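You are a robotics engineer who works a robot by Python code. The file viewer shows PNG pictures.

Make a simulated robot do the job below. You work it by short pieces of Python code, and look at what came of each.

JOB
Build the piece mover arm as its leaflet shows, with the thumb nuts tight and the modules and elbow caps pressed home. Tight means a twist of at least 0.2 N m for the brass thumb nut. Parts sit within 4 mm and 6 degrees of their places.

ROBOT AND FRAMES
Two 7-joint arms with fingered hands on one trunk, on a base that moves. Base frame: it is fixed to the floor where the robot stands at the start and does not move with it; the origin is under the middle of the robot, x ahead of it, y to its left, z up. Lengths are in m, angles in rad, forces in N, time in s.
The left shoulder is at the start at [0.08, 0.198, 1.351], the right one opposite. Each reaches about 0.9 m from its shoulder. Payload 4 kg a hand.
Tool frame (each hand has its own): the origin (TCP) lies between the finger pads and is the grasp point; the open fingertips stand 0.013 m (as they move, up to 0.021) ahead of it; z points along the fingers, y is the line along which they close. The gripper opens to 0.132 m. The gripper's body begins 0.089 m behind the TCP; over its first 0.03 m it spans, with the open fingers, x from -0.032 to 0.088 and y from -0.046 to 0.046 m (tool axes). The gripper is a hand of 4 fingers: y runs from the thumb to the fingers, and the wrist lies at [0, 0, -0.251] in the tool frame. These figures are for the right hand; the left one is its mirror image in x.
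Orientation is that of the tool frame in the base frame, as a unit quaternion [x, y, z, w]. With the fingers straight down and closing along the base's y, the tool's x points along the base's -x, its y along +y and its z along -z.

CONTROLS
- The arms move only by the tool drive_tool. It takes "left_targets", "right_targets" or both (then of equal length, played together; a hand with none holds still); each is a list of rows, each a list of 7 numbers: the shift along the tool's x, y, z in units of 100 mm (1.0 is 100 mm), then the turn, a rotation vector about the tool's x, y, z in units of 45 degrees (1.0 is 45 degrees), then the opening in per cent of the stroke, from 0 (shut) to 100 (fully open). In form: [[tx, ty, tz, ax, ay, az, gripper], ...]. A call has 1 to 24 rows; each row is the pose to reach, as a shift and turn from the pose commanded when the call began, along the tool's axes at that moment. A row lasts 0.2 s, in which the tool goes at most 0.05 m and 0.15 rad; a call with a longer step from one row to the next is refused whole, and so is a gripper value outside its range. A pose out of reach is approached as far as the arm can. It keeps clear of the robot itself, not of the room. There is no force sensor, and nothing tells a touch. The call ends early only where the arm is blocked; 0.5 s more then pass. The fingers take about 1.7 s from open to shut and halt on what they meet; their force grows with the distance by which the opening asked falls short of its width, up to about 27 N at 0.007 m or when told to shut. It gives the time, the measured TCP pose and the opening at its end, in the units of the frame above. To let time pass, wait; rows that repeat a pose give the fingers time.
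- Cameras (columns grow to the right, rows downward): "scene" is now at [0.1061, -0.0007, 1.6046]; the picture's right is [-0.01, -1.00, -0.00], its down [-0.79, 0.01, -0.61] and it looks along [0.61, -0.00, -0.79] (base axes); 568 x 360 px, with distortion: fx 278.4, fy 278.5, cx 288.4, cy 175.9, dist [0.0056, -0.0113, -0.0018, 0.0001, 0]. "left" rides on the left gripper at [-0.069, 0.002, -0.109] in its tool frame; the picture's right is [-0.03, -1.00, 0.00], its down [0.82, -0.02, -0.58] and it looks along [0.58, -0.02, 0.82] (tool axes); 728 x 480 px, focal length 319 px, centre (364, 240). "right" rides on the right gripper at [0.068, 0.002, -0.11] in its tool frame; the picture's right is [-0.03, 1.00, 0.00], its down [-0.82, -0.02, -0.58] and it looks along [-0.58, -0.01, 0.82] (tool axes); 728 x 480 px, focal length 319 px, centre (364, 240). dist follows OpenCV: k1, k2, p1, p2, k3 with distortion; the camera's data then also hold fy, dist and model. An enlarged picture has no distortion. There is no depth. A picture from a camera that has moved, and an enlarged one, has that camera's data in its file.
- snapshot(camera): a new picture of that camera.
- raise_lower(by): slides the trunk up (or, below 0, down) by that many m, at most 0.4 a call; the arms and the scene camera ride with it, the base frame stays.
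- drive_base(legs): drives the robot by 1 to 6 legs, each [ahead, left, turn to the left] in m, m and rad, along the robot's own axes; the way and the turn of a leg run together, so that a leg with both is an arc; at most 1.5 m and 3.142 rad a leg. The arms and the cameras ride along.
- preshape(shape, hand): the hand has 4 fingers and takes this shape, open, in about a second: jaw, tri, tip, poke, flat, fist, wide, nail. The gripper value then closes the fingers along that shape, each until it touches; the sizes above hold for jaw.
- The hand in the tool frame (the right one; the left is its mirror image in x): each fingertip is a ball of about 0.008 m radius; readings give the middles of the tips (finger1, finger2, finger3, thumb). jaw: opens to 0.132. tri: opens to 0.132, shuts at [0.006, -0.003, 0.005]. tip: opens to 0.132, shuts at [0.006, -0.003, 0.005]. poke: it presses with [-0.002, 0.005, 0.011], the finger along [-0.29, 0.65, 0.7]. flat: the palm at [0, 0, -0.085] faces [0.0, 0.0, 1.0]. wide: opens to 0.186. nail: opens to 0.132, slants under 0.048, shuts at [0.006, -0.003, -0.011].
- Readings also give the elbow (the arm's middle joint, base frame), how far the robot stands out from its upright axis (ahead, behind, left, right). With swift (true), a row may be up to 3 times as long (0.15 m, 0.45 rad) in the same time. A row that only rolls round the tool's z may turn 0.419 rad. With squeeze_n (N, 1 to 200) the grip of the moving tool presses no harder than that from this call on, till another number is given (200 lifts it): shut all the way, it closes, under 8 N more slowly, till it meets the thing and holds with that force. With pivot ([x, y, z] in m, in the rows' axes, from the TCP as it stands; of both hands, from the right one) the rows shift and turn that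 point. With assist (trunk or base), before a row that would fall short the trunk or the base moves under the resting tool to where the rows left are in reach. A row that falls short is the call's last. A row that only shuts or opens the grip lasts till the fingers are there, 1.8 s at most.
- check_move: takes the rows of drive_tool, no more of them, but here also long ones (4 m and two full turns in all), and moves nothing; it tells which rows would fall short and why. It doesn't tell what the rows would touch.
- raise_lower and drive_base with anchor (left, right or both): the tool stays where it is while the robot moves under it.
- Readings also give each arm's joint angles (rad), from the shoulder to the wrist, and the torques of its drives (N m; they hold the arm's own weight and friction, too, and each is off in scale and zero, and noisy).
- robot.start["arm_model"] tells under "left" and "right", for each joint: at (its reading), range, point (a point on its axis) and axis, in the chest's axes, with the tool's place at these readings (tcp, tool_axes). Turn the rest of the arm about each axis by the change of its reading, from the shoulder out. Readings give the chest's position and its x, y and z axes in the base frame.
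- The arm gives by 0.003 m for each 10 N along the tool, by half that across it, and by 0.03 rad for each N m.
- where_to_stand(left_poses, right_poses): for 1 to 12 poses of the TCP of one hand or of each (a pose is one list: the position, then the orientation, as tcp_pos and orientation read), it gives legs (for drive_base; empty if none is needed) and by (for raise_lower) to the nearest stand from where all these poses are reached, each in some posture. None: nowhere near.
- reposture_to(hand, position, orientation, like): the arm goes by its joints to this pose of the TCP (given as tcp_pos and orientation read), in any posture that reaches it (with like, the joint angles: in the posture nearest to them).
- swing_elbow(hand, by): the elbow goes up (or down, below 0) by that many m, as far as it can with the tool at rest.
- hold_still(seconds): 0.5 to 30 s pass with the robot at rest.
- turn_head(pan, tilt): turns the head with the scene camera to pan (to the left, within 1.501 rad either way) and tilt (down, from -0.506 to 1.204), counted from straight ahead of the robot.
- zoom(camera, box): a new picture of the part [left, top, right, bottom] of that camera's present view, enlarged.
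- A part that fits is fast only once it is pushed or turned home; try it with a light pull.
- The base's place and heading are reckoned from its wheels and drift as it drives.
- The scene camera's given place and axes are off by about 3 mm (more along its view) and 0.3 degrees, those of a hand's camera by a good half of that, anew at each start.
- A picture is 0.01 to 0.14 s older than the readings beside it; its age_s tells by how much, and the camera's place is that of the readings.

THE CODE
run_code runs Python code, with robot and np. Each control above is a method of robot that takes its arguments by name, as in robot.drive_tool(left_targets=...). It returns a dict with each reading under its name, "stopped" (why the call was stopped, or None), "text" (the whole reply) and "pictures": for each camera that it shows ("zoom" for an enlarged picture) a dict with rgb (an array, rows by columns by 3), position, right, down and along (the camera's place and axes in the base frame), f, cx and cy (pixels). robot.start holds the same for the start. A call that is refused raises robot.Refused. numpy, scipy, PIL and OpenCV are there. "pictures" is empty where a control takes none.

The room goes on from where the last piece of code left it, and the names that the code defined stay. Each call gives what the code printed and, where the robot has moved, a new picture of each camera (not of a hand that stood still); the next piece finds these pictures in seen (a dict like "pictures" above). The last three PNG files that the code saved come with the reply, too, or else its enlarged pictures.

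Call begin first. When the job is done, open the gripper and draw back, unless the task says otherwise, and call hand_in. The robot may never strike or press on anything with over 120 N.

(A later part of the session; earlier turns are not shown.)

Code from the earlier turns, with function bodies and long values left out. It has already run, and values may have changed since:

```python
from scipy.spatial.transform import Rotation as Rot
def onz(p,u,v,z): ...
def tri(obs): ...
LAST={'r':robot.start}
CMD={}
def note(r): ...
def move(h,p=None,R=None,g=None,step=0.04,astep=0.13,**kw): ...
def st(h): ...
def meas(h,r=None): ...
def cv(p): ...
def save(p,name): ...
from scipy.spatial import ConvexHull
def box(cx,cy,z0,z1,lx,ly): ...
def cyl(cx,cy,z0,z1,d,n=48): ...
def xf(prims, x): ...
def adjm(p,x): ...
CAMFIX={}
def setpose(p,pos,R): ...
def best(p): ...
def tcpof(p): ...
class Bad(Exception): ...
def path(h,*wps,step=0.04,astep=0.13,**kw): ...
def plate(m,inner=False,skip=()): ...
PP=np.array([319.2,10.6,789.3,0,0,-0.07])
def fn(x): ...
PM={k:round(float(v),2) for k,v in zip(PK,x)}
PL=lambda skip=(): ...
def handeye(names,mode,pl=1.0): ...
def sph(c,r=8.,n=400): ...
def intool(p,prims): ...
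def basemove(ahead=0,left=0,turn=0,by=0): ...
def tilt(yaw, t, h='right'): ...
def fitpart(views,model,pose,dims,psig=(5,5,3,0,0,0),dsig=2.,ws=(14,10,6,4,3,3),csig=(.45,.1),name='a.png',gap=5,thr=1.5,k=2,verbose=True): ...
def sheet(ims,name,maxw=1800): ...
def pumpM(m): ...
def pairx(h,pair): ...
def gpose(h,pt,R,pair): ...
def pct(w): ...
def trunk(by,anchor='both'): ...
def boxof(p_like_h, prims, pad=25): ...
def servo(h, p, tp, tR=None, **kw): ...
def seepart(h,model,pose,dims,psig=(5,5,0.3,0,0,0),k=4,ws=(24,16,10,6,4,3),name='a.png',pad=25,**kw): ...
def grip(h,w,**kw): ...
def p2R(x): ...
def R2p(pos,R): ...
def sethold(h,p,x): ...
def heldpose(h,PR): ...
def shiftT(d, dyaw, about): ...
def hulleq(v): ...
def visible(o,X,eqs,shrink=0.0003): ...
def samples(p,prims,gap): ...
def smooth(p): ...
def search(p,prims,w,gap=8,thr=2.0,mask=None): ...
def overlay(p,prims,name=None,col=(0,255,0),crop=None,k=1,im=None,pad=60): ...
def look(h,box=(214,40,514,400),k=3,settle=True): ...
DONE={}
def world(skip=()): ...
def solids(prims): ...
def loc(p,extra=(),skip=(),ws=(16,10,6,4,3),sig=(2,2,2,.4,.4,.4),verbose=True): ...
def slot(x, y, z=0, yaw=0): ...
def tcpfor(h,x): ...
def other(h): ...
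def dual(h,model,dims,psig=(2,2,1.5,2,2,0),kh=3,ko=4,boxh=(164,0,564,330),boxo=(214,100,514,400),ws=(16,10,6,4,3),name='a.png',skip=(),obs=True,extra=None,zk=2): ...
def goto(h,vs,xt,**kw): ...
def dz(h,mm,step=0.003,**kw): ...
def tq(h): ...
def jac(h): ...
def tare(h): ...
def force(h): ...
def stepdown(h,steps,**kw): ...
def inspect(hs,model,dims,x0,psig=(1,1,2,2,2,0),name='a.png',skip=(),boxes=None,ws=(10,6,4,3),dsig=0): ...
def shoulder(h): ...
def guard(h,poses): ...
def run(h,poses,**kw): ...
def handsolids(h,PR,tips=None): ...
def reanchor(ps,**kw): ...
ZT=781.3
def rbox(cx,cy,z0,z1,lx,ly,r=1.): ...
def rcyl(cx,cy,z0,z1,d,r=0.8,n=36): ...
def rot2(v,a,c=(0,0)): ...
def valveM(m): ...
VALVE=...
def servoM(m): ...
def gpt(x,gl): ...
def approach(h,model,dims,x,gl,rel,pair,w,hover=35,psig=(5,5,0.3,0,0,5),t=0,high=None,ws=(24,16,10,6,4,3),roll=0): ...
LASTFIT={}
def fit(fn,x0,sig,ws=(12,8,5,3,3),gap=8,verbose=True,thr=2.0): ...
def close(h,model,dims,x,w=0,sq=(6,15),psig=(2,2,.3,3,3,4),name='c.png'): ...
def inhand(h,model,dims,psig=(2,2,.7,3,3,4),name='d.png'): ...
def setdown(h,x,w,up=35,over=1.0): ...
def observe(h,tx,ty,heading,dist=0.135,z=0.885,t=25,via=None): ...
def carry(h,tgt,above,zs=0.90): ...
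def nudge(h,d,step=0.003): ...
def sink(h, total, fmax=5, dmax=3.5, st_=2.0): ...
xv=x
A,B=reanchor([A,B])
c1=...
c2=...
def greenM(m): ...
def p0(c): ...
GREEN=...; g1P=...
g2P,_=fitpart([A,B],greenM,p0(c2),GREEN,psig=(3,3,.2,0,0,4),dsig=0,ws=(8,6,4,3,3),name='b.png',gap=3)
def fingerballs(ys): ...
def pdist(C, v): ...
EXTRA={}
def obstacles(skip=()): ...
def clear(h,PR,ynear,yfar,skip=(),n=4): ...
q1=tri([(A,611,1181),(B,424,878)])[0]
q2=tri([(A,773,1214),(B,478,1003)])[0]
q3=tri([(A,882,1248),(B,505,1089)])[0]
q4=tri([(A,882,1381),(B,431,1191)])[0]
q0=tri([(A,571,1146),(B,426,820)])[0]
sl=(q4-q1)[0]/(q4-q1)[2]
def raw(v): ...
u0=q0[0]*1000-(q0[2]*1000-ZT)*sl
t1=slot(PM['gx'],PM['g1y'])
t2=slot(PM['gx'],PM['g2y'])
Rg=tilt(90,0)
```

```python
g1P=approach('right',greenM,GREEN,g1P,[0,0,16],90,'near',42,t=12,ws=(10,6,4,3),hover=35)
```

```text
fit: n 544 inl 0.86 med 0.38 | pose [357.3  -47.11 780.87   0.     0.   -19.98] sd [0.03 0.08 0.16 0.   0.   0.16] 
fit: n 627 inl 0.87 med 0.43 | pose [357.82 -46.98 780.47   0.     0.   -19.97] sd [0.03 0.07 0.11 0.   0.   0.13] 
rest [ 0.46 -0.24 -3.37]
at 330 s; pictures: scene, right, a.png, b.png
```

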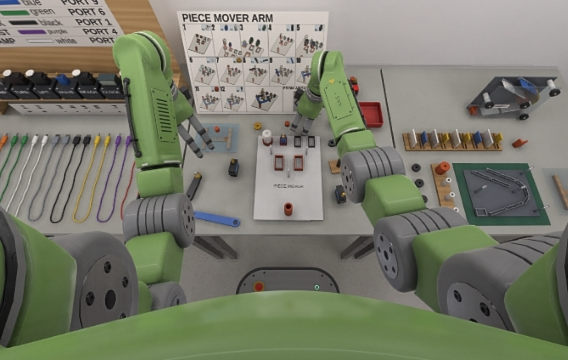

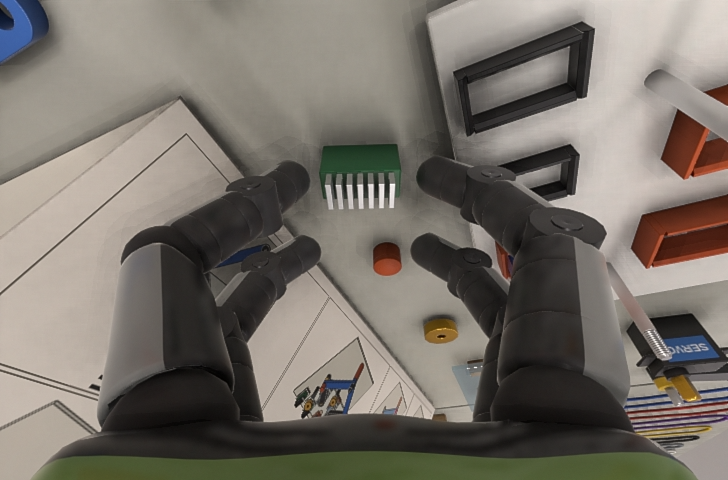

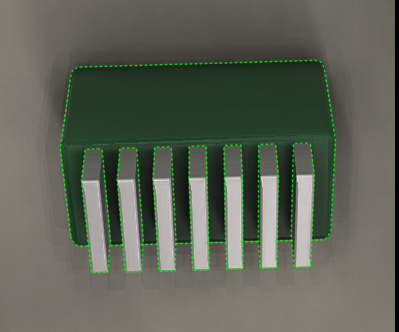

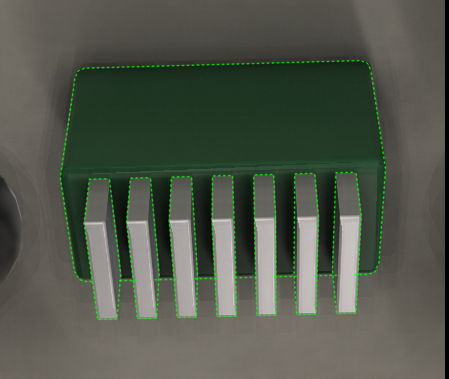

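```python
dz('right',-1.2)
x=close('right',greenM,GREEN,g1P,w=25)
dz('right',15,step=0.005); x=inhand('right',greenM,GREEN)
tgt=t1
dz('right',40,step=0.02); carry('right',tgt,18,zs=0.875); st('right')
observe('left',0.296,-0.017,-20,dist=0.15); st('left')
vs,x=dual('right',greenM,GREEN,psig=(2,2,1,3,3,4),ws=(10,6,4,3)); print('to target',(x-tgt).round(2))
```

```text
width 0.0264 [[0.0179, 0.0229, 0.0055], [-0.018, 0.0168, 0.0039], [-0.0179, -0.0158, 0.0044], [0.0178, -0.0219, 0.0048]]
width 0.0243 [[0.0184, 0.0213, 0.0052], [-0.018, 0.0073, -0.0005], [-0.0182, -0.0069, 0.0003], [0.0184, -0.0215, 0.0056]]
fit: n 501 inl 0.82 med 0.34 | pose [357.03 -46.68 780.31  -0.06  -0.25 -19.97] sd [0.06 0.08 0.12 0.17 0.15 0.14] 
in hand mm [20.4698  0.7276 20.0621] axis [-0.2061  0.0038 -0.9785]
fit: n 504 inl 0.83 med 0.40 | pose [356.8  -46.61 795.91  -0.38  -0.14 -20.04] sd [0.06 0.08 0.13 0.21 0.15 0.15] 
in hand mm [20.6099  0.8616 20.1927] axis [-0.213   0.0042 -0.9771]
right t 341.2 pos [ 0.2961 -0.0019  0.8322] err mm [-0.3865 -0.3479  0.7853] rot err deg [-0.1943  0.2905 -0.0158] w 0.0247 q [-0.267, 0.223, 0.621, 0.859, 2.674, 2.023, -0.377]
Traceback (most recent call last):
  File "code61", line 6, in observe
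    path(h,([c[0],c[1],zz],None,100),*([(via,None,None)] if via is not None else []),([P[0],P[1],zz],tilt(heading,t,h),None),(P,None,None))
    ~~~~^^^^^^^^^^^^^^^^^^^^^^^^^^^^^^^^^^^^^^^^^^^^^^^^^^^^^^^^^^^^^^^^^^^^^^^^^^^^^^^^^^^^^^^^^^^^^^^^^^^^^^^^^^^^^^^^^^^^^^^^^^^^^^^^^^^
  File "code26", line 16, in path
    def path(h,*wps,step=0.04,astep=0.13,**kw): return run(h,path_rows(h,wps,step,astep),**kw)
                                                       ~~~^^^^^^^^^^^^^^^^^^^^^^^^^^^^^^^^^^^^
  File "code51", line 12, in run
    if not kw.pop('near',False): guard(h,poses)
                                 ~~~~~^^^^^^^^^
  File "code51", line 9, in guard
    if d<np.interp(out,[-0.3,0.1],[0.30,0.345]): raise Bad('too near the shoulder %.3f %.2f'%(d,out))
                                                 ^^^^^^^^^^^^^^^^^^^^^^^^^^^^^^^^^^^^^^^^^^^^^^^^^^^^
Bad: too near the shoulder 0.273 -0.52
at 341 s; pictures: scene, right, c.png, d.png
```

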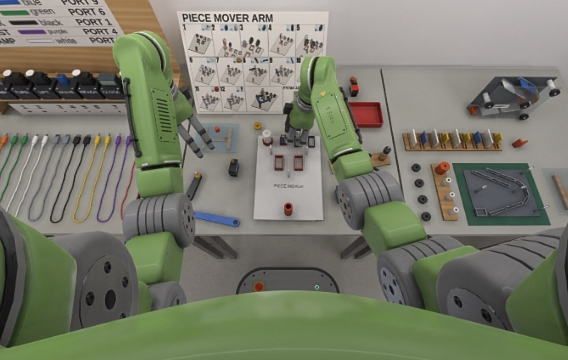

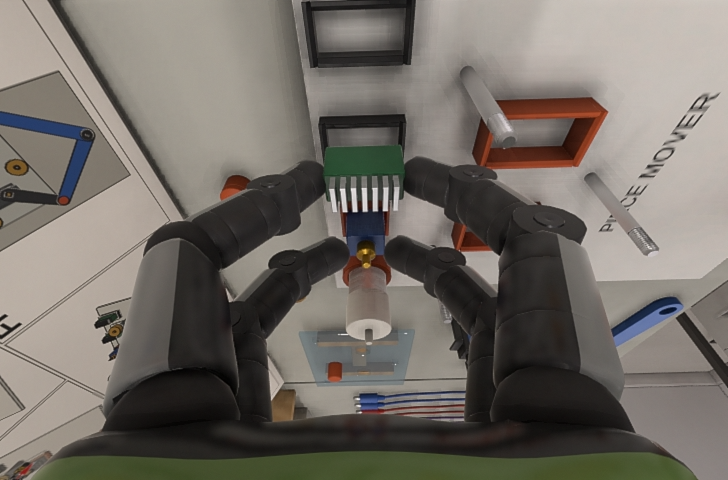

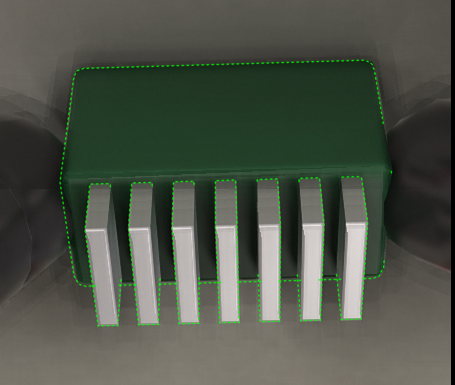

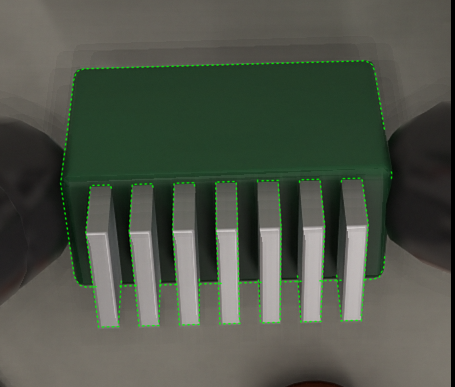

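```python
print(LAST['r']['right_fingertips'])
observe('left',0.296,-0.017,-30,dist=0.14,t=12,z=0.885); st('left')
vs,x=dual('right',greenM,GREEN,psig=(2,2,1,3,3,4),ws=(10,6,4,3)); print('to target',(x-tgt).round(2)); print(LAST['r']['right_fingertips'])
```

```text
[[0.0179, 0.0218, 0.0044], [-0.0176, 0.012, 0.0024], [-0.018, -0.0119, 0.0032], [0.0184, -0.0211, 0.0056]]
left t 344.2 pos [0.1746 0.0517 0.8835] err mm [-0.1384 -1.3301 -1.5   ] rot err deg [ 0.0423 -0.0001 -0.2522] w 0.132 q [-0.4, -0.262, 0.618, 1.703, 2.295, 2.347, 0.572]
fit: n 610 inl 0.91 med 0.36 |   cam right corr [-0.15  0.12 -0.74 -0.07  0.12  0.1 ] sd [0.17 0.17 0.07 0.06 0.06 0.04]
fit: n 934 inl 0.93 med 0.33 |   cam left corr [-0.2  -0.12 -0.15  0.16 -0.17  0.16] sd [0.16 0.23 0.09 0.05 0.04 0.02]
fit: n 409 inl 0.89 med 0.39 | pose [295.53 -18.11 808.16  -1.91  -0.2   -0.13] sd [0.12 0.09 0.11 0.25 0.28 0.22] 
in hand mm [20.8314  0.6446 20.7901] axis [-0.2445  0.0126 -0.9696]
to target [-0.05 -0.72 18.86 -1.91 -0.2  -0.06]
[[0.0179, 0.0216, 0.0054], [-0.0188, 0.0119, 0.0024], [-0.0179, -0.0114, 0.0019], [0.0181, -0.0211, 0.0051]]
at 345 s; pictures: scene, left, a.png
```

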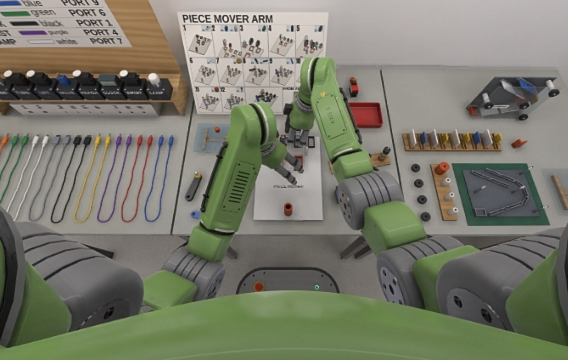

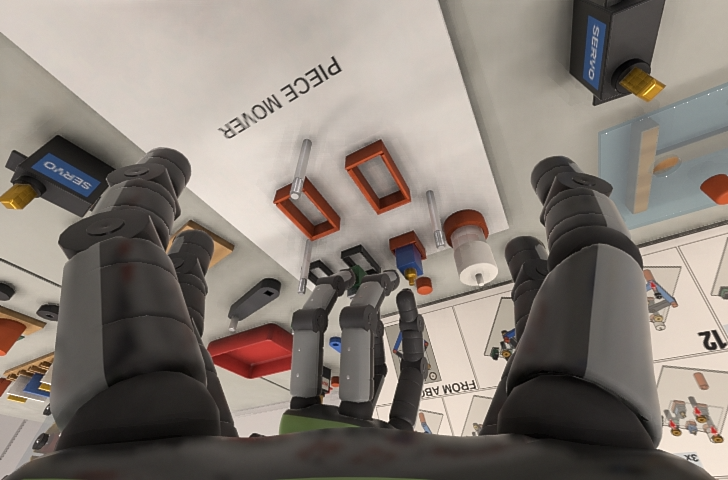

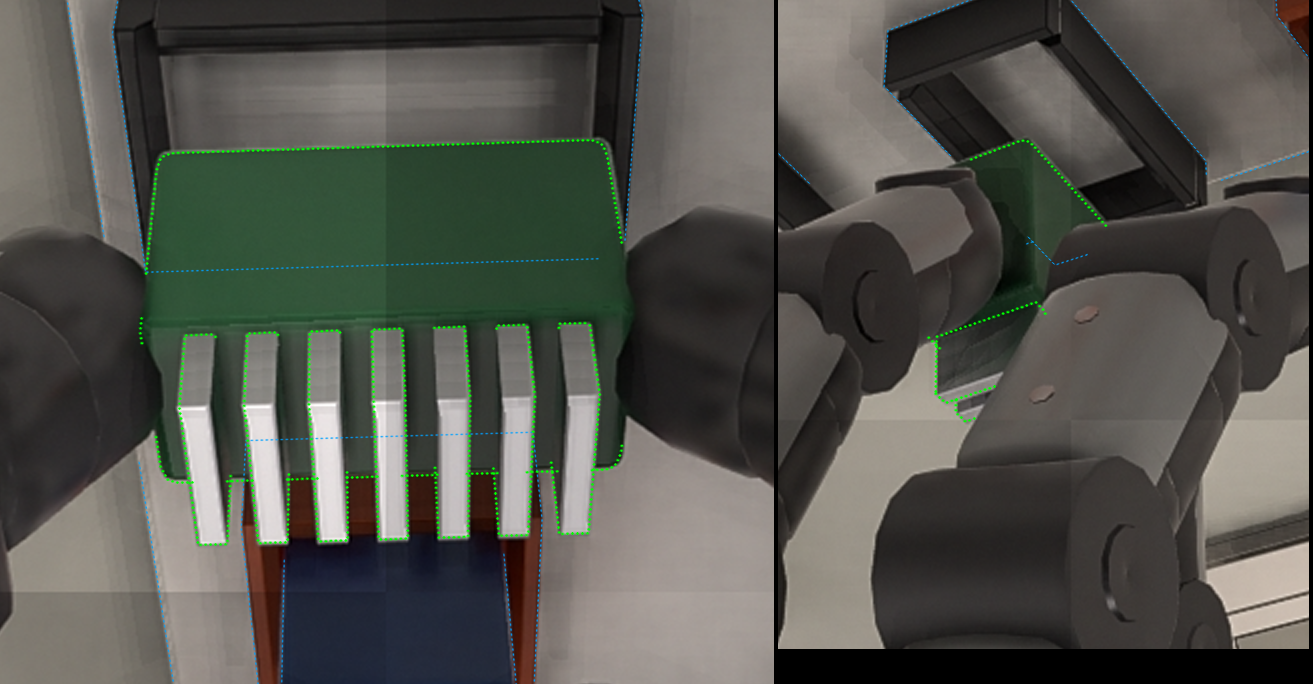

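```python
for sq,w in [(6,27),(4,28)]:
    print(grip('right',w,squeeze_n=sq),LAST['r']['right_fingertips']); note(robot.hold_still(seconds=1.0)); print(LAST['r']['right_fingertips'])
vs,x=dual('right',greenM,GREEN,psig=(2,2,1,3,3,4),ws=(10,6,4,3)); print('to target',(x-tgt).round(2)); print(LAST['r']['right_fingertips'])
```

```text
0.0275 [[0.0183, 0.0232, 0.0047], [-0.0185, 0.0135, 0.0026], [-0.0181, -0.0135, 0.0034], [0.0177, -0.0233, 0.0047]]
[[0.0183, 0.0232, 0.0047], [-0.0185, 0.0135, 0.0026], [-0.0181, -0.0135, 0.0034], [0.0177, -0.0233, 0.0047]]
0.0279 [[0.0183, 0.0232, 0.0047], [-0.0185, 0.0135, 0.0026], [-0.0181, -0.0135, 0.0034], [0.0177, -0.0233, 0.0047]]
[[0.0183, 0.0232, 0.0047], [-0.0185, 0.0135, 0.0026], [-0.0181, -0.0135, 0.0034], [0.0177, -0.0233, 0.0047]]
fit: n 630 inl 0.91 med 0.37 |   cam right corr [-0.14  0.13 -0.75 -0.07  0.11  0.1 ] sd [0.17 0.17 0.07 0.06 0.06 0.04]
fit: n 932 inl 0.93 med 0.34 |   cam left corr [-0.19 -0.12 -0.13  0.16 -0.17  0.16] sd [0.16 0.24 0.09 0.06 0.04 0.02]
fit: n 414 inl 0.86 med 0.37 | pose [295.26 -19.28 808.54  -5.14   0.55   0.21] sd [0.1  0.1  0.12 0.26 0.25 0.21] 
in hand mm [21.8975  0.9257 20.1845] axis [-0.2988 -0.0006 -0.9543]
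to target [-0.32 -1.89 19.24 -5.14  0.55  0.28]
[[0.0183, 0.0232, 0.0047], [-0.0185, 0.0135, 0.0026], [-0.0181, -0.0135, 0.0034], [0.0177, -0.0233, 0.0047]]
at 351 s; pictures: scene, right, a.png
```

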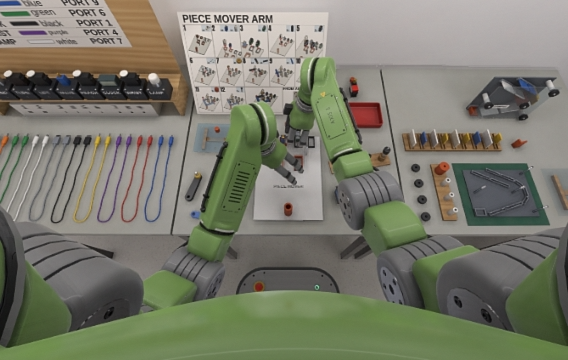

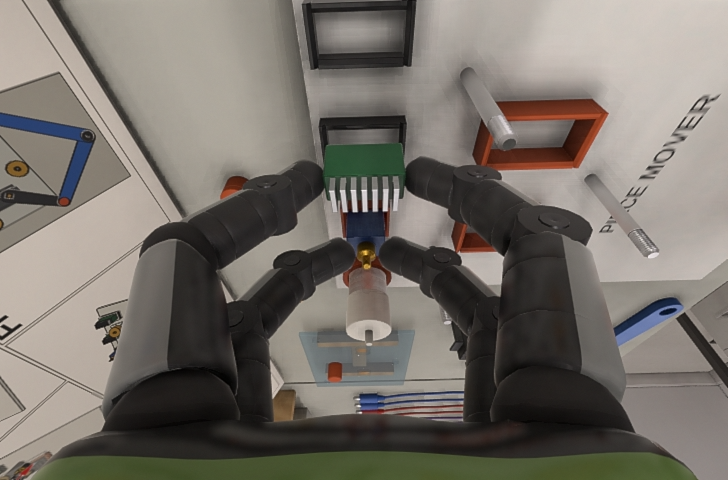

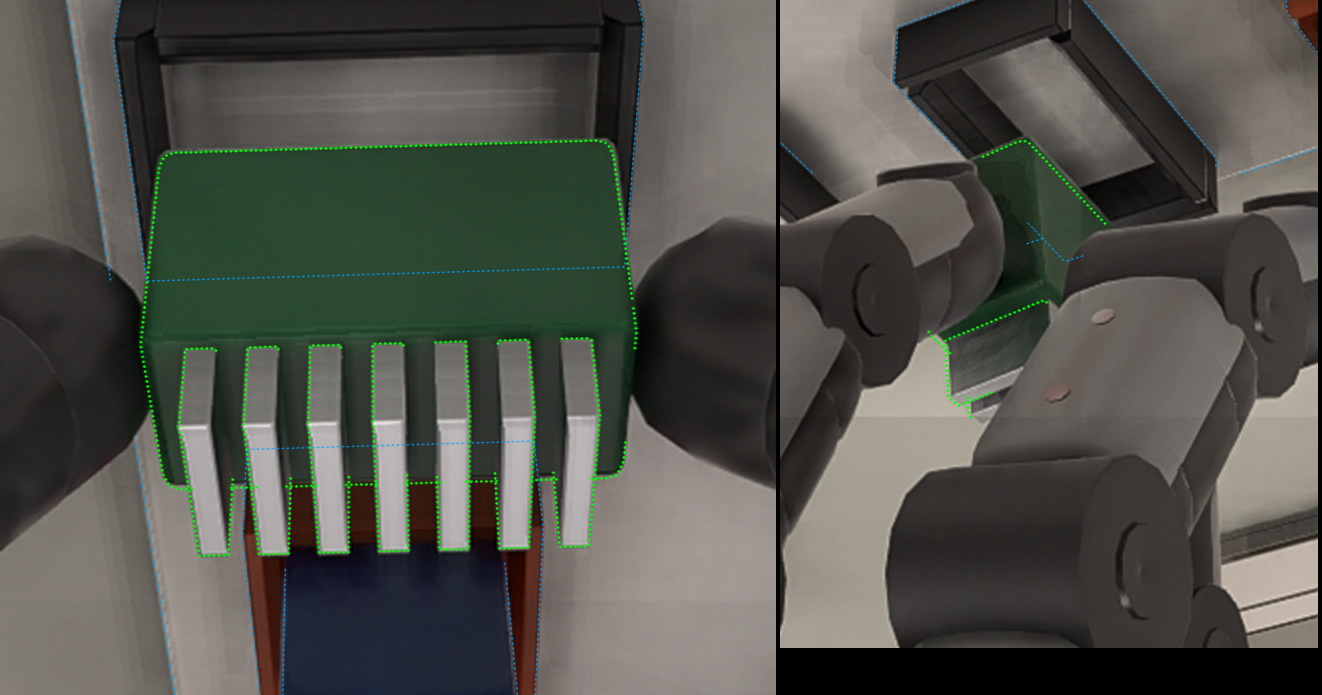

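```python
for zb in (10,7,5,3):
    print(zb,[clear('right',tcpfor('right',tgt+[0,0,zb,a,0,0]),23.2,13.5,n=2) for a in (0,3)])
goto('right',vs,tgt+[0,0,11,1,0,0],step=0.003)
vs,x=dual('right',greenM,GREEN,psig=(2,2,1,3,3,4),ws=(10,6,4,3)); print('to target',(x-tgt).round(2)); print(LAST['r']['right_fingertips'])
```

```text
10 [{'valve': 0.8, 'sR': 5.3}, {'valve': 2.3, 'sR': 2.7}]
7 [{'valve': -1.3, 'sR': 4.4}, {'valve': 0.8, 'sR': 1.8}]
5 [{'valve': -2.2, 'g1': 3.4}, {'valve': -0.3, 'sR': 1.1}]
3 [{'valve': -2.6, 'g1': 2.3}, {'valve': -1.0, 'sR': 0.5}]
fit: n 630 inl 0.91 med 0.34 |   cam right corr [-0.13  0.49 -0.52 -0.    0.08  0.06] sd [0.12 0.12 0.06 0.04 0.04 0.03]
fit: n 901 inl 0.93 med 0.35 |   cam left corr [-0.23 -0.22 -0.16  0.13 -0.18  0.16] sd [0.16 0.24 0.09 0.06 0.04 0.02]
fit: n 398 inl 0.87 med 0.40 | pose [296.22 -17.63 800.34   0.26  -1.6   -0.47] sd [0.1  0.11 0.11 0.27 0.23 0.23] 
in hand mm [22.1168  0.5367 20.4946] axis [-0.3128  0.0221 -0.9496]
to target [ 0.64 -0.24 11.04  0.26 -1.6  -0.4 ]
[[0.0183, 0.0232, 0.0047], [-0.0185, 0.0135, 0.0026], [-0.0181, -0.0135, 0.0034], [0.0177, -0.0233, 0.0047]]
at 353 s; pictures: scene, right, a.png
```

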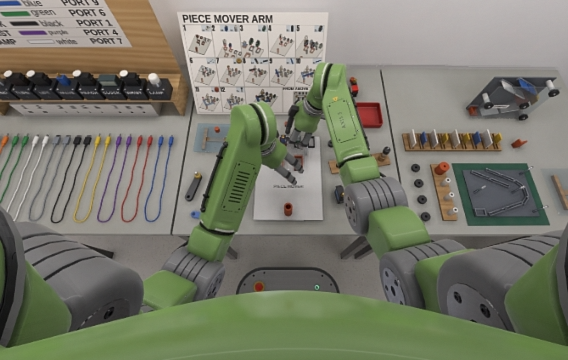

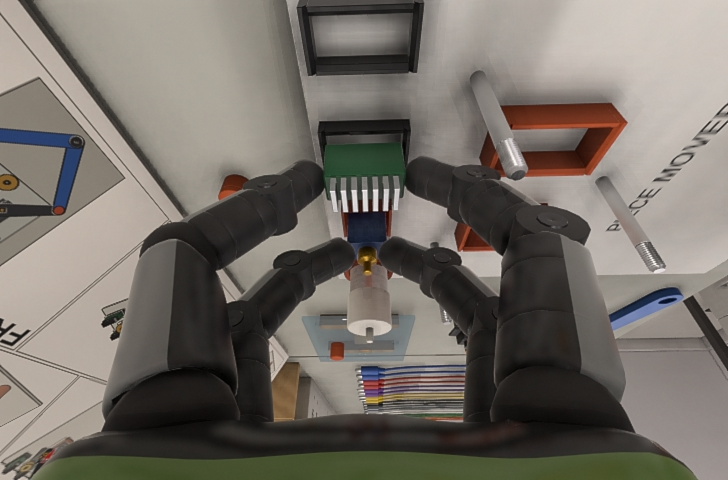

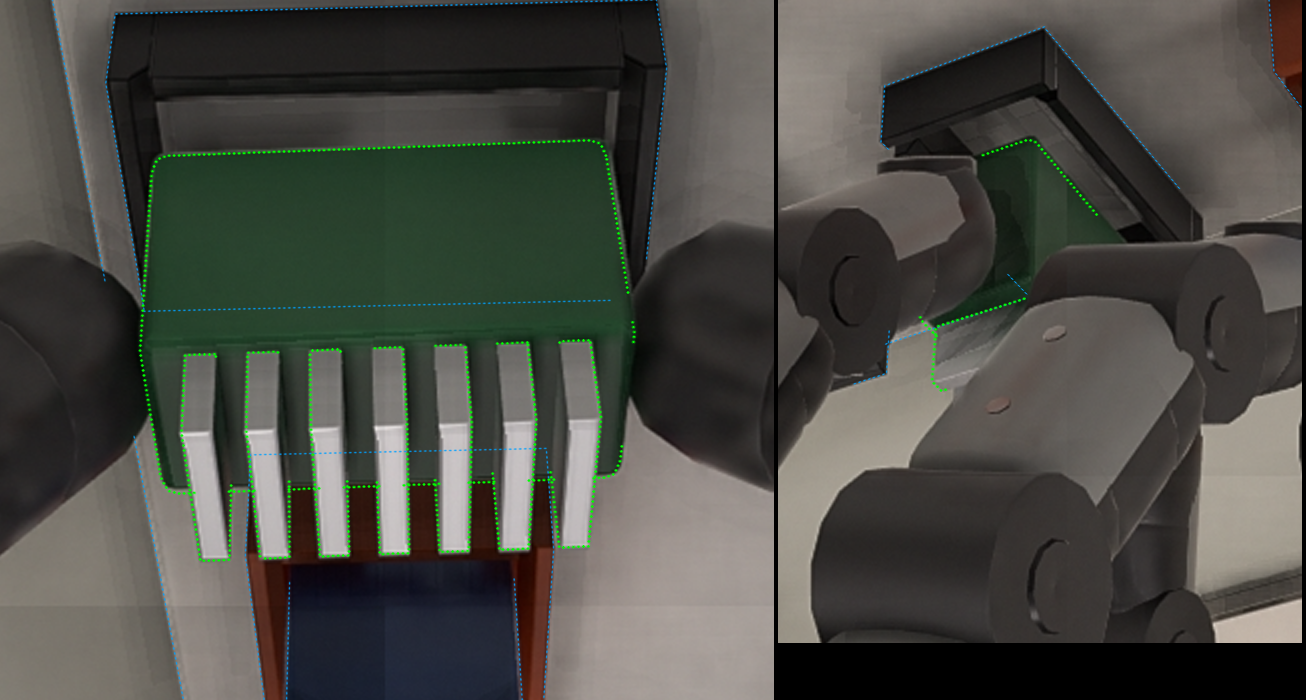

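```python
goto('right',vs,tgt+[0,0,9,1,-0.5,0],step=0.003); tare('right'); sink('right',4)
vs,x=dual('right',greenM,GREEN,psig=(2,2,1,3,3,4),ws=(10,6,4,3)); print('to target',(x-tgt).round(2)); print(LAST['r']['right_fingertips'])
```

```text
2.0:lag2.5,F2.2  4.0:lag1.7,F2.3  
fit: n 643 inl 0.91 med 0.32 |   cam right corr [-0.68  0.55 -0.24  0.06  0.09 -0.  ] sd [0.11 0.1  0.05 0.04 0.04 0.03]
fit: n 887 inl 0.93 med 0.36 |   cam left corr [-0.19 -0.2  -0.14  0.14 -0.19  0.17] sd [0.17 0.24 0.09 0.06 0.04 0.02]
fit: n 382 inl 0.86 med 0.45 | pose [295.56 -17.82 796.48  -0.19   0.88   0.17] sd [0.11 0.14 0.12 0.33 0.26 0.24] 
in hand mm [21.9364  0.7787 18.1359] axis [-0.3278 -0.0031 -0.9447]
to target [-0.02 -0.43  7.18 -0.19  0.88  0.24]
[[0.0183, 0.0232, 0.0047], [-0.0185, 0.0135, 0.0026], [-0.0181, -0.0135, 0.0034], [0.0177, -0.0233, 0.0047]]
at 355 s; pictures: scene, right, a.png
```

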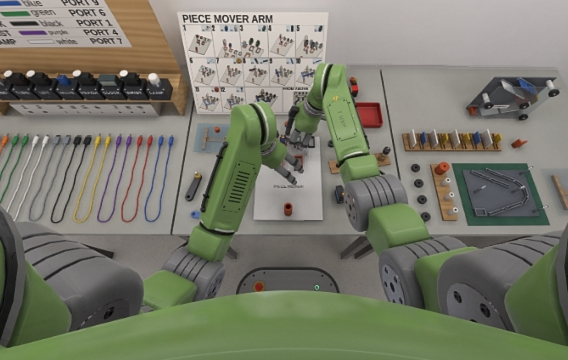

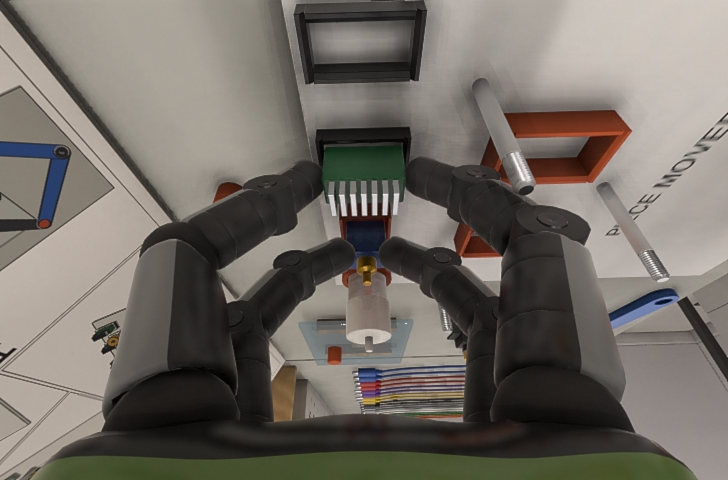

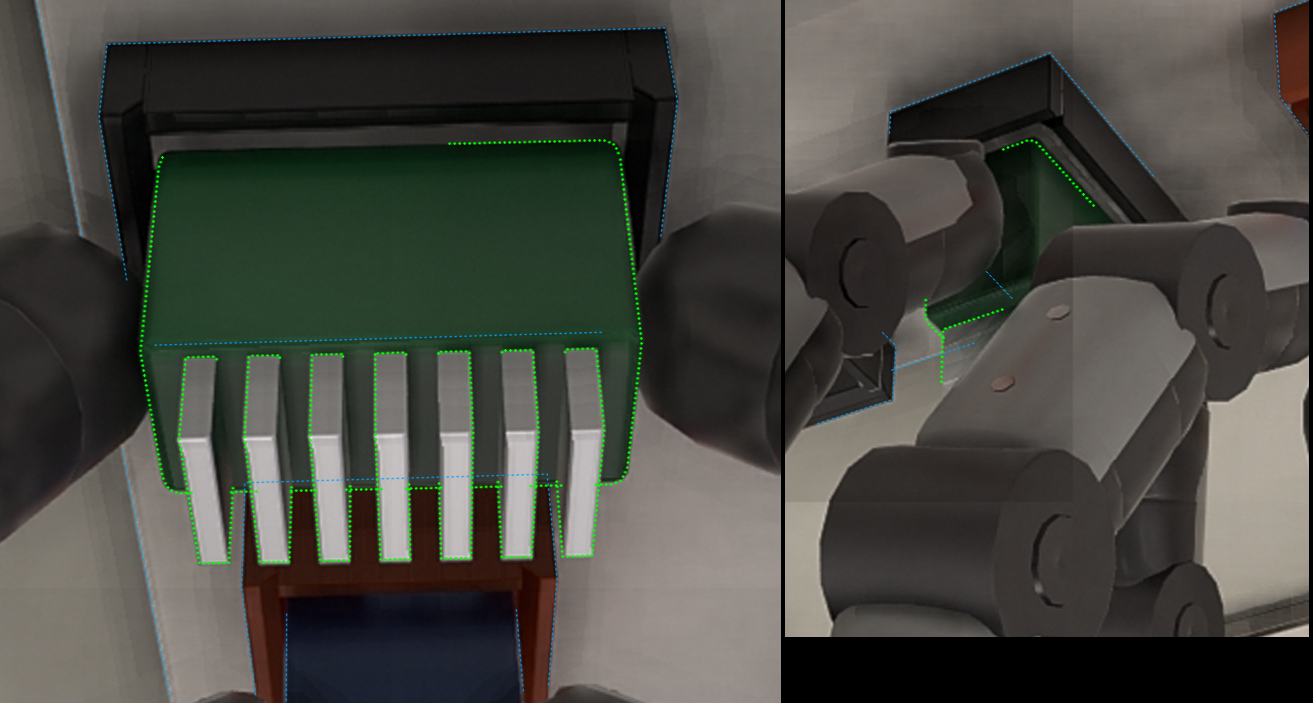

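```python
dz('right',0.7); grip('right',34); grip('right',40,squeeze_n=200); dz('right',35,step=0.007)
vs,x,d=inspect(['right','left'],greenM,GREEN,x,psig=(1,1,3,3,3,2),ws=(10,6,4,3)); print((x-tgt).round(2))
Rg=tilt(90,0)
for zz in (26.7,20): print(clear('right',(gpose('right',gpt(tgt,[0,0,zz+8]),Rg,'far'),Rg),5,5))
```

```text
fit: n 830 inl 0.90 med 0.41 |   cam right corr [ 0.15 -0.22 -0.19 -0.04  0.11  0.07] sd [0.13 0.14 0.06 0.04 0.04 0.03]
fit: n 1008 inl 0.93 med 0.43 |   cam left corr [-0.57 -0.52  0.15  0.07 -0.11  0.16] sd [0.15 0.2  0.07 0.05 0.03 0.03]
fit: n 731 inl 0.75 med 0.73 | pose [295.54 -17.84 796.67  -0.02   0.72   0.18] sd [0.08 0.06 0.07 0.18 0.19 0.17] 
[-0.03 -0.45  7.37 -0.02  0.72  0.25]
{'sR': 6.5, 'g1': 16.9, 'g2': 16.9, 'svR': 24.3}
{'sR': 3.7, 'g1': 10.2, 'g2': 10.2, 'plate': 18.3}
at 361 s; pictures: scene, right, a.png
```

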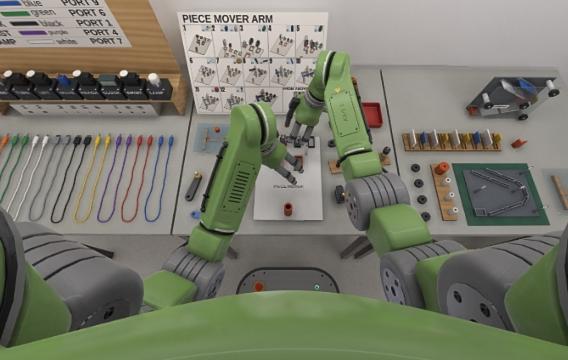

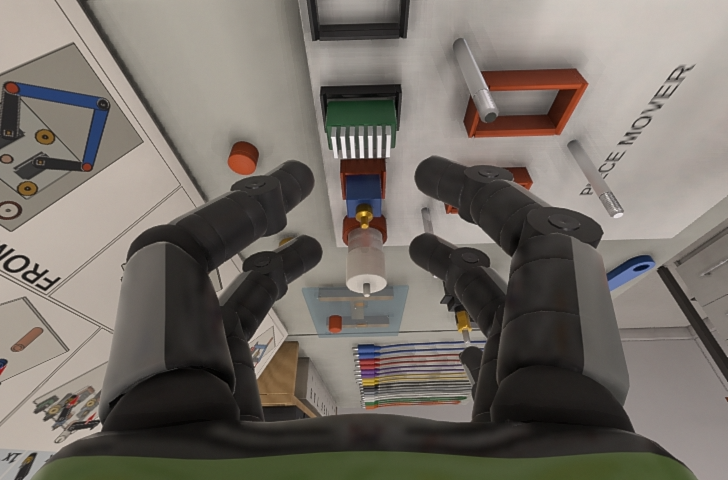

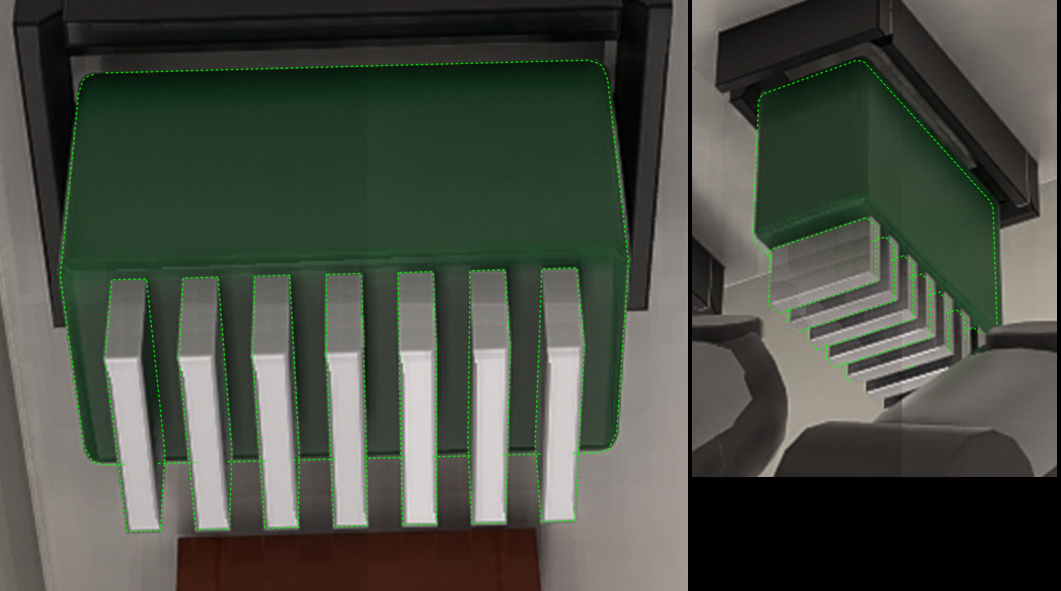

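```python
dz('right',15,step=0.008); grip('right',0); Rg=tilt(90,0)
P,R=tcpof(vs[0]); off=CMD['right'][0]-[0,0,0.015]-P
move('right',gpose('right',gpt(x,[0,0,26.7+9.5+14]),Rg,'far')+off,Rg,step=0.008)
p=loc(look('right',(164,0,564,330),3),xf(greenM(GREEN),x)); servo('right',p,gpose('right',gpt(x,[0,0,26.7+9.5+3]),Rg,'far'),Rg,step=0.004)
note(robot.hold_still(seconds=0.5)); tare('right'); sink('right',16,fmax=14,st_=1.5)
p=loc(look('left',(214,100,514,400),4)); xx,_=fitpart([p],greenM,tgt+[0,0,1,0,0,0],GREEN,psig=(.3,.3,3,1,1,.5),dsig=0,csig=(0,0),ws=(20,14,8,4,3)); print((xx-tgt).round(2))
```

```text
fit: n 477 inl 0.68 med 0.35 |   cam right corr [ 0.58 -0.27  0.26 -0.06 -0.13 -0.04] sd [0.44 0.55 0.14 0.15 0.12 0.07]
1.5:lag0.8,F1.0  3.0:lag3.1,F0.5  4.5:lag2.4,F1.4  6.0:lag2.9,F2.8  7.5:lag3.6,F3.9  9.0:lag4.0,F6.7  10.5:lag5.6,F7.7  12.0:lag6.6,F8.2  13.5:lag6.9,F8.9  15.0:lag5.0,F8.0  16.0:lag5.4,F10.3  
fit: n 952 inl 0.93 med 0.36 |   cam left corr [-0.39 -0.36 -0.22  0.14 -0.15  0.19] sd [0.16 0.23 0.09 0.05 0.04 0.02]
fit: n 84 inl 0.87 med 0.27 | pose [295.66 -17.2  790.29  -0.78   0.49   0.1 ] sd [0.28 0.21 0.38 0.63 0.66 0.34] 
[ 0.09  0.19  0.99 -0.78  0.49  0.17]
at 375 s; pictures: scene, right, a.png
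```

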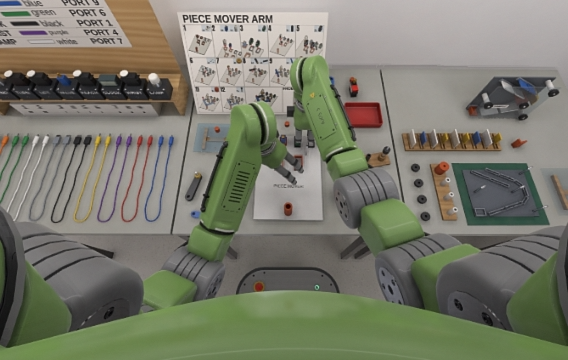

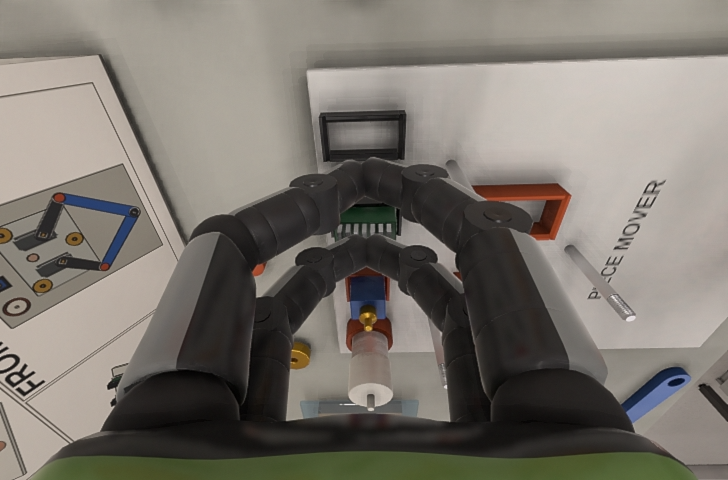

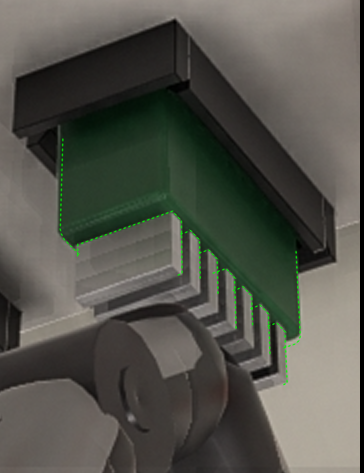

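```python
sink('right',9,fmax=19,st_=1.5)
dz('right',15,step=0.004); dz('right',20,step=0.01); grip('right',60)
vs,x,d=inspect(['right','left'],greenM,GREEN,tgt,psig=(1,1,3,3,3,2),ws=(10,6,4,3)); print((x-tgt).round(2))
```

```text
1.5:lag6.7,F11.8  3.0:lag8.5,F13.9  4.5:lag10.1,F16.1  6.0:lag11.4,F17.7  !! off right 0.0126 0.012 []
Traceback (most recent call last):
  File "code44", line 4, in dz
    def dz(h,mm,step=0.003,**kw): return move(h,CMD[h][0]+[0,0,mm/1000],step=step,**kw)
                                         ~~~~^^^^^^^^^^^^^^^^^^^^^^^^^^^^^^^^^^^^^^^^^^
  File "code5", line 39, in move
    return run(h,path_rows(h,[(p,R,g)],step,astep),**kw)
  File "code51", line 13, in run
    return _run(h,poses,**kw)
  File "code26", line 14, in run
    print('!! off',h,round(e,4),round(ea,3),[l for l in r['text'].split('\n') if 'short' in l or 'block' in l or 'stop' in l]); sync(h); raise Bad('off')
                                                                                                                                         ^^^^^^^^^^^^^^^^
Bad: off
at 377 s; pictures: scene
```

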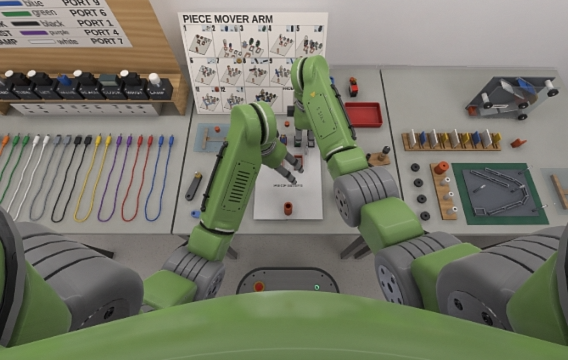

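```python
def resync(h,n=1):
    note(robot.hold_still(seconds=0.6)); z=robot.zoom(camera=h,box=[300,200,400,260])['pictures']['zoom']
    p=cv({k:z[k] for k in('position','right','down','along')}); p['cam']=h
    a=tcpof(adjm(p,CAMFIX[h])); b=meas(h); CMD[h]=((a[0]+b[0])/2,Rot.concatenate([a[1],b[1]]).mean())
try: dz('right',25,step=0.004,tol=0.03)
finally: resync('right')
def sink(h,total,fmax=5,dmax=3.5,st_=2.0):
    done=0
    while done<total-1e-6:
        s=min(st_,total-done); dz(h,-s,tol=0.025); done+=s; F=force(h); e=(meas(h)[0]-CMD[h][0])*1000
        print('%.1f:lag%.1f,F%.1f'%(done,e[2],F[2]),end='  ')
        if (F[2]>fmax and e[2]>dmax-1.5) or e[2]>14: break
    print(); return done
dz('right',20,step=0.01); grip('right',60)
vs,x,d=inspect(['right','left'],greenM,GREEN,tgt,psig=(1,1,3,3,3,2),ws=(10,6,4,3)); print((x-tgt).round(2))
```

```text
fit: n 1008 inl 0.84 med 0.47 |   cam right corr [ 0.4  -0.47  1.27 -0.21  0.01 -0.08] sd [0.21 0.25 0.07 0.06 0.06 0.03]
fit: n 1019 inl 0.92 med 0.43 |   cam left corr [-0.24 -0.45 -0.26  0.01 -0.12  0.12] sd [0.15 0.19 0.07 0.04 0.03 0.03]
fit: n 551 inl 0.79 med 0.55 | pose [295.75 -17.54 789.6   -0.33  -0.5    0.06] sd [0.12 0.21 0.07 0.57 0.29 0.25] 
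[ 0.18 -0.15  0.3  -0.33 -0.5   0.13]
at 383 s; pictures: scene, right, a.png
```

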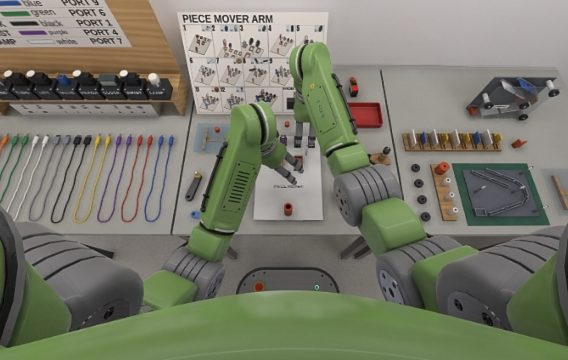

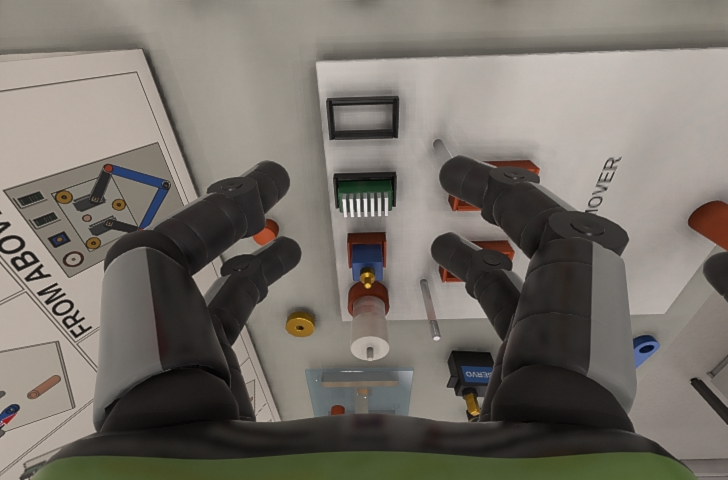

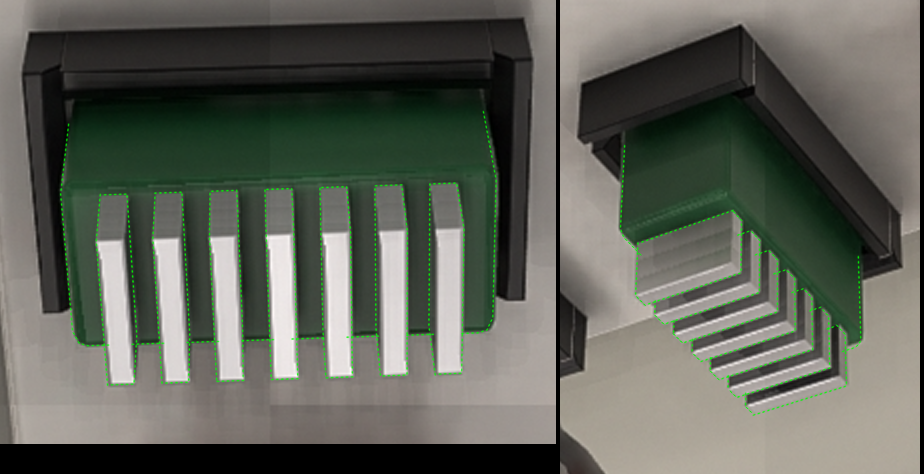

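```python
DONE['G1']=(greenM,GREEN,x)
tr=[tri([(A,133,975),(B,492,425)]),onz(A,160,1283,0.806),onz(B,20,566,0.806)]; print(tr)
print(tri([(A,379,1227),(B,196,704)]))
c=tr[0][0]*1000
EXTRA['tray']=(raw(box(c[0]+48,c[1]-60,ZT,c[2]+1,102,126)),{},np.zeros(6))
EXTRA['link2']=(raw(box(490,-132,ZT,ZT+8,150,24)),{},np.zeros(6))
EXTRA['crankA']=(raw(np.vstack([cyl(294,-126.5,ZT,ZT+10.5,22),cyl(313,-194.5,ZT,ZT+10.5,18)])),{},np.zeros(6))
EXTRA['crankApin']=(raw(cyl(313,-194.5,ZT,ZT+30,8)),{},np.zeros(6))
def opt(h,x,gl,rel,t,pair,yp,yf=None,**kw):
    Rg=tilt(x[5]+rel,t,h); yf=yp if yf is None else yf
    return clear(h,(gpose(h,gpt(x,gl),Rg,pair),Rg),*((yp,yf) if pair=='near' else (yf,yp)),n=3,**kw)
t2h=t2+[0,0,7,0,0,0]
for rel,t,pair,yp in [(90,0,'near',22),(90,12,'near',22),(90,20,'near',22),(90,-20,'far',22),(0,0,'near',12.5),(0,0,'far',12.5),(0,15,'near',12.5)]:
    print(rel,t,pair,'pick',opt('right',g2P,[0,0,15],rel,t,pair,yp+7),'| place',opt('right',t2h,[0,0,15],rel,t,pair,yp,max(5,yp-10)),opt('right',t2h,[0,0,15],rel,t,pair,yp+5))
```

```text
[(array([ 0.3601, -0.179 ,  0.8036]), [1.35, 1.35]), array([ 0.4423, -0.1798,  0.806 ]), array([ 0.4402, -0.1796,  0.806 ])]
(array([ 0.4384, -0.1371,  0.7874]), [0.24, 0.24])
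90 0 near pick {'table': 5.3, 'link2': 12.0, 'plate': 12.4} | place {'G1': -6.0, 'g1': 4.2, 'g2': 5.0} {'G1': 3.7, 'sR': 4.6, 'g1': 7.9}
90 12 near pick {'table': 4.7, 'link2': 11.6, 'crankA': 14.0} | place {'G1': -4.3, 'sR': 3.6, 'g2': 4.5} {'sR': 1.5, 'G1': 6.6, 'g2': 7.9}
90 20 near pick {'table': 4.5, 'link2': 11.1, 'crankA': 13.6} | place {'G1': -0.7, 'sR': 2.0, 'g2': 4.3} {'sR': -2.0, 'g2': 7.9, 'G1': 8.4}
90 -20 far pick {'tray': 3.5, 'table': 4.5, 'link2': 12.1} | place {'sR': -6.1, 'g2': 4.3, 'plate': 11.4} {'sR': -4.8, 'g2': 7.9, 'plate': 11.4}
0 0 near pick {'tray': 1.4, 'link2': 3.8, 'table': 5.3} | place {'G1': 3.2, 'g2': 4.8, 'plate': 12.3} {'G1': 0.8, 'g2': 7.6, 'plate': 12.3}
0 0 far pick {'tray': 1.4, 'table': 5.3, 'crankA': 12.8} | place {'sR': -3.1, 'G1': 3.2, 'g2': 4.8} {'sR': -3.0, 'G1': 0.8, 'g2': 7.6}
0 15 near pick {'tray': 0.4, 'table': 4.6, 'link2': 9.1} | place {'G1': 3.0, 'g2': 4.1, 'plate': 11.5} {'G1': 0.4, 'g2': 7.6, 'plate': 11.5}
at 383 s; pictures: none, as the robot has not moved
```

```python
dz('right',20,step=0.01)
g2P=approach('right',greenM,GREEN,g2P,[0,0,15.5],0,'near',21,ws=(10,6,4,3),hover=35,high=0.88)
```

```text
fit: n 447 inl 0.79 med 0.38 | pose [ 365.1  -133.07  781.38    0.      0.     15.44] sd [0.07 0.03 0.19 0.   0.   0.16] 
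fit: n 497 inl 0.74 med 0.51 | pose [ 364.76 -133.76  781.43    0.      0.     15.61] sd [0.07 0.03 0.16 0.   0.   0.13] 
rest [-0.45 -0.34 -3.54]
at 393 s; pictures: scene, right, a.png, b.png
```

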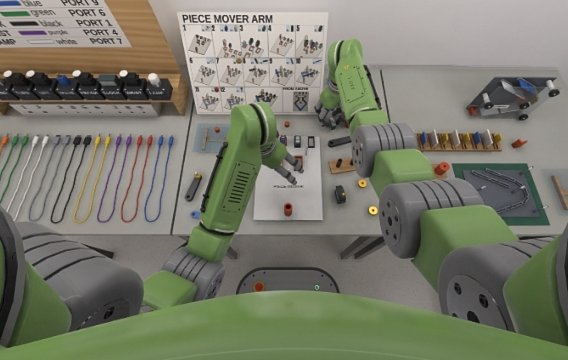

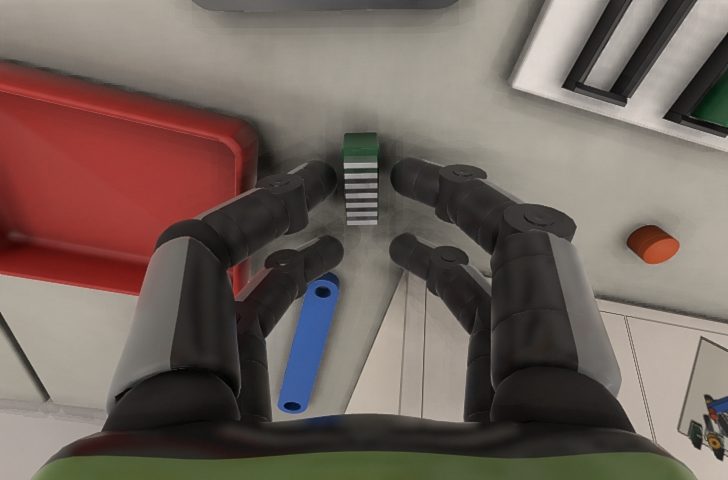

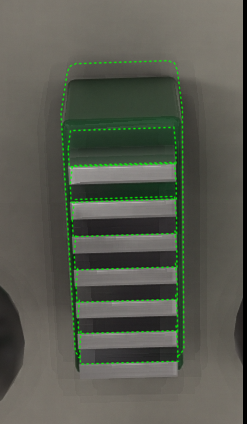

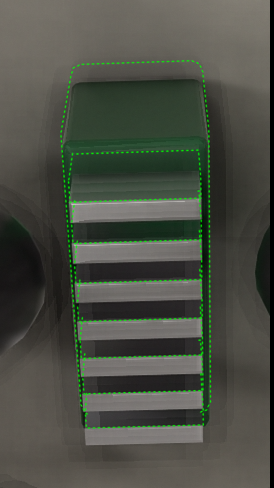

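```python
_fitpart=fitpart
def fitpart(views,model,pose,dims,multi=None,**kw):
    if multi:
        a=np.array(views[0]['along'][:2]); a/=np.linalg.norm(a); res=[]
        for s in multi:
            k2=dict(kw); k2.update(name=None,verbose=False,ws=(6,4,3))
            x,_=_fitpart(views,model,np.array(pose,float)+[a[0]*s,a[1]*s,0,0,0,0],dims,**k2); res.append((LASTFIT['inl'],x))
        print('multi',[round(float(r[0]),2) for r in res],end=' '); b=max(res,key=lambda r:r[0])[1]
        pose=np.array(pose,float); pose[:2]=b[:2]; kw['ws']=(5,4,3)
    return _fitpart(views,model,pose,dims,**kw)
p,g2P=seepart('right',greenM,g2P,GREEN,psig=(5,5,0.5,0,0,5),multi=(-2,-1,0,1,2,3,4))
Rg=tilt(g2P[5],0); servo('right',p,gpose('right',gpt(g2P,[0,0,15.5]),Rg,'near'),Rg,step=0.003)
x=close('right',greenM,GREEN,g2P,w=8,sq=(5,9))
```

```text
multi [0.74, 0.58, 0.79, 0.79, 0.9, 0.56, 0.72] fit: n 509 inl 0.90 med 0.38 | pose [ 366.09 -132.93  782.01    0.      0.     15.15] sd [0.06 0.02 0.14 0.   0.   0.11] 
width 0.0086 [[0.0188, 0.0138, 0.005], [-0.0181, 0.0069, 0.0027], [-0.018, -0.0081, 0.0033], [0.0184, -0.0142, 0.0061]]
width 0.0078 [[0.0175, 0.0134, 0.0066], [-0.0184, 0.008, 0.0044], [-0.0185, -0.0076, 0.0035], [0.018, -0.0135, 0.0062]]
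fit: n 481 inl 0.60 med 0.25 | pose [ 365.93 -133.13  781.84   -1.55   -0.25   14.6 ] sd [0.08 0.14 0.14 0.35 0.15 0.16] 
in hand mm [18.0389 -0.648  20.74  ] axis [-0.0061  0.0281 -0.9996]
at 399 s; pictures: scene, right, a.png, c.png
```

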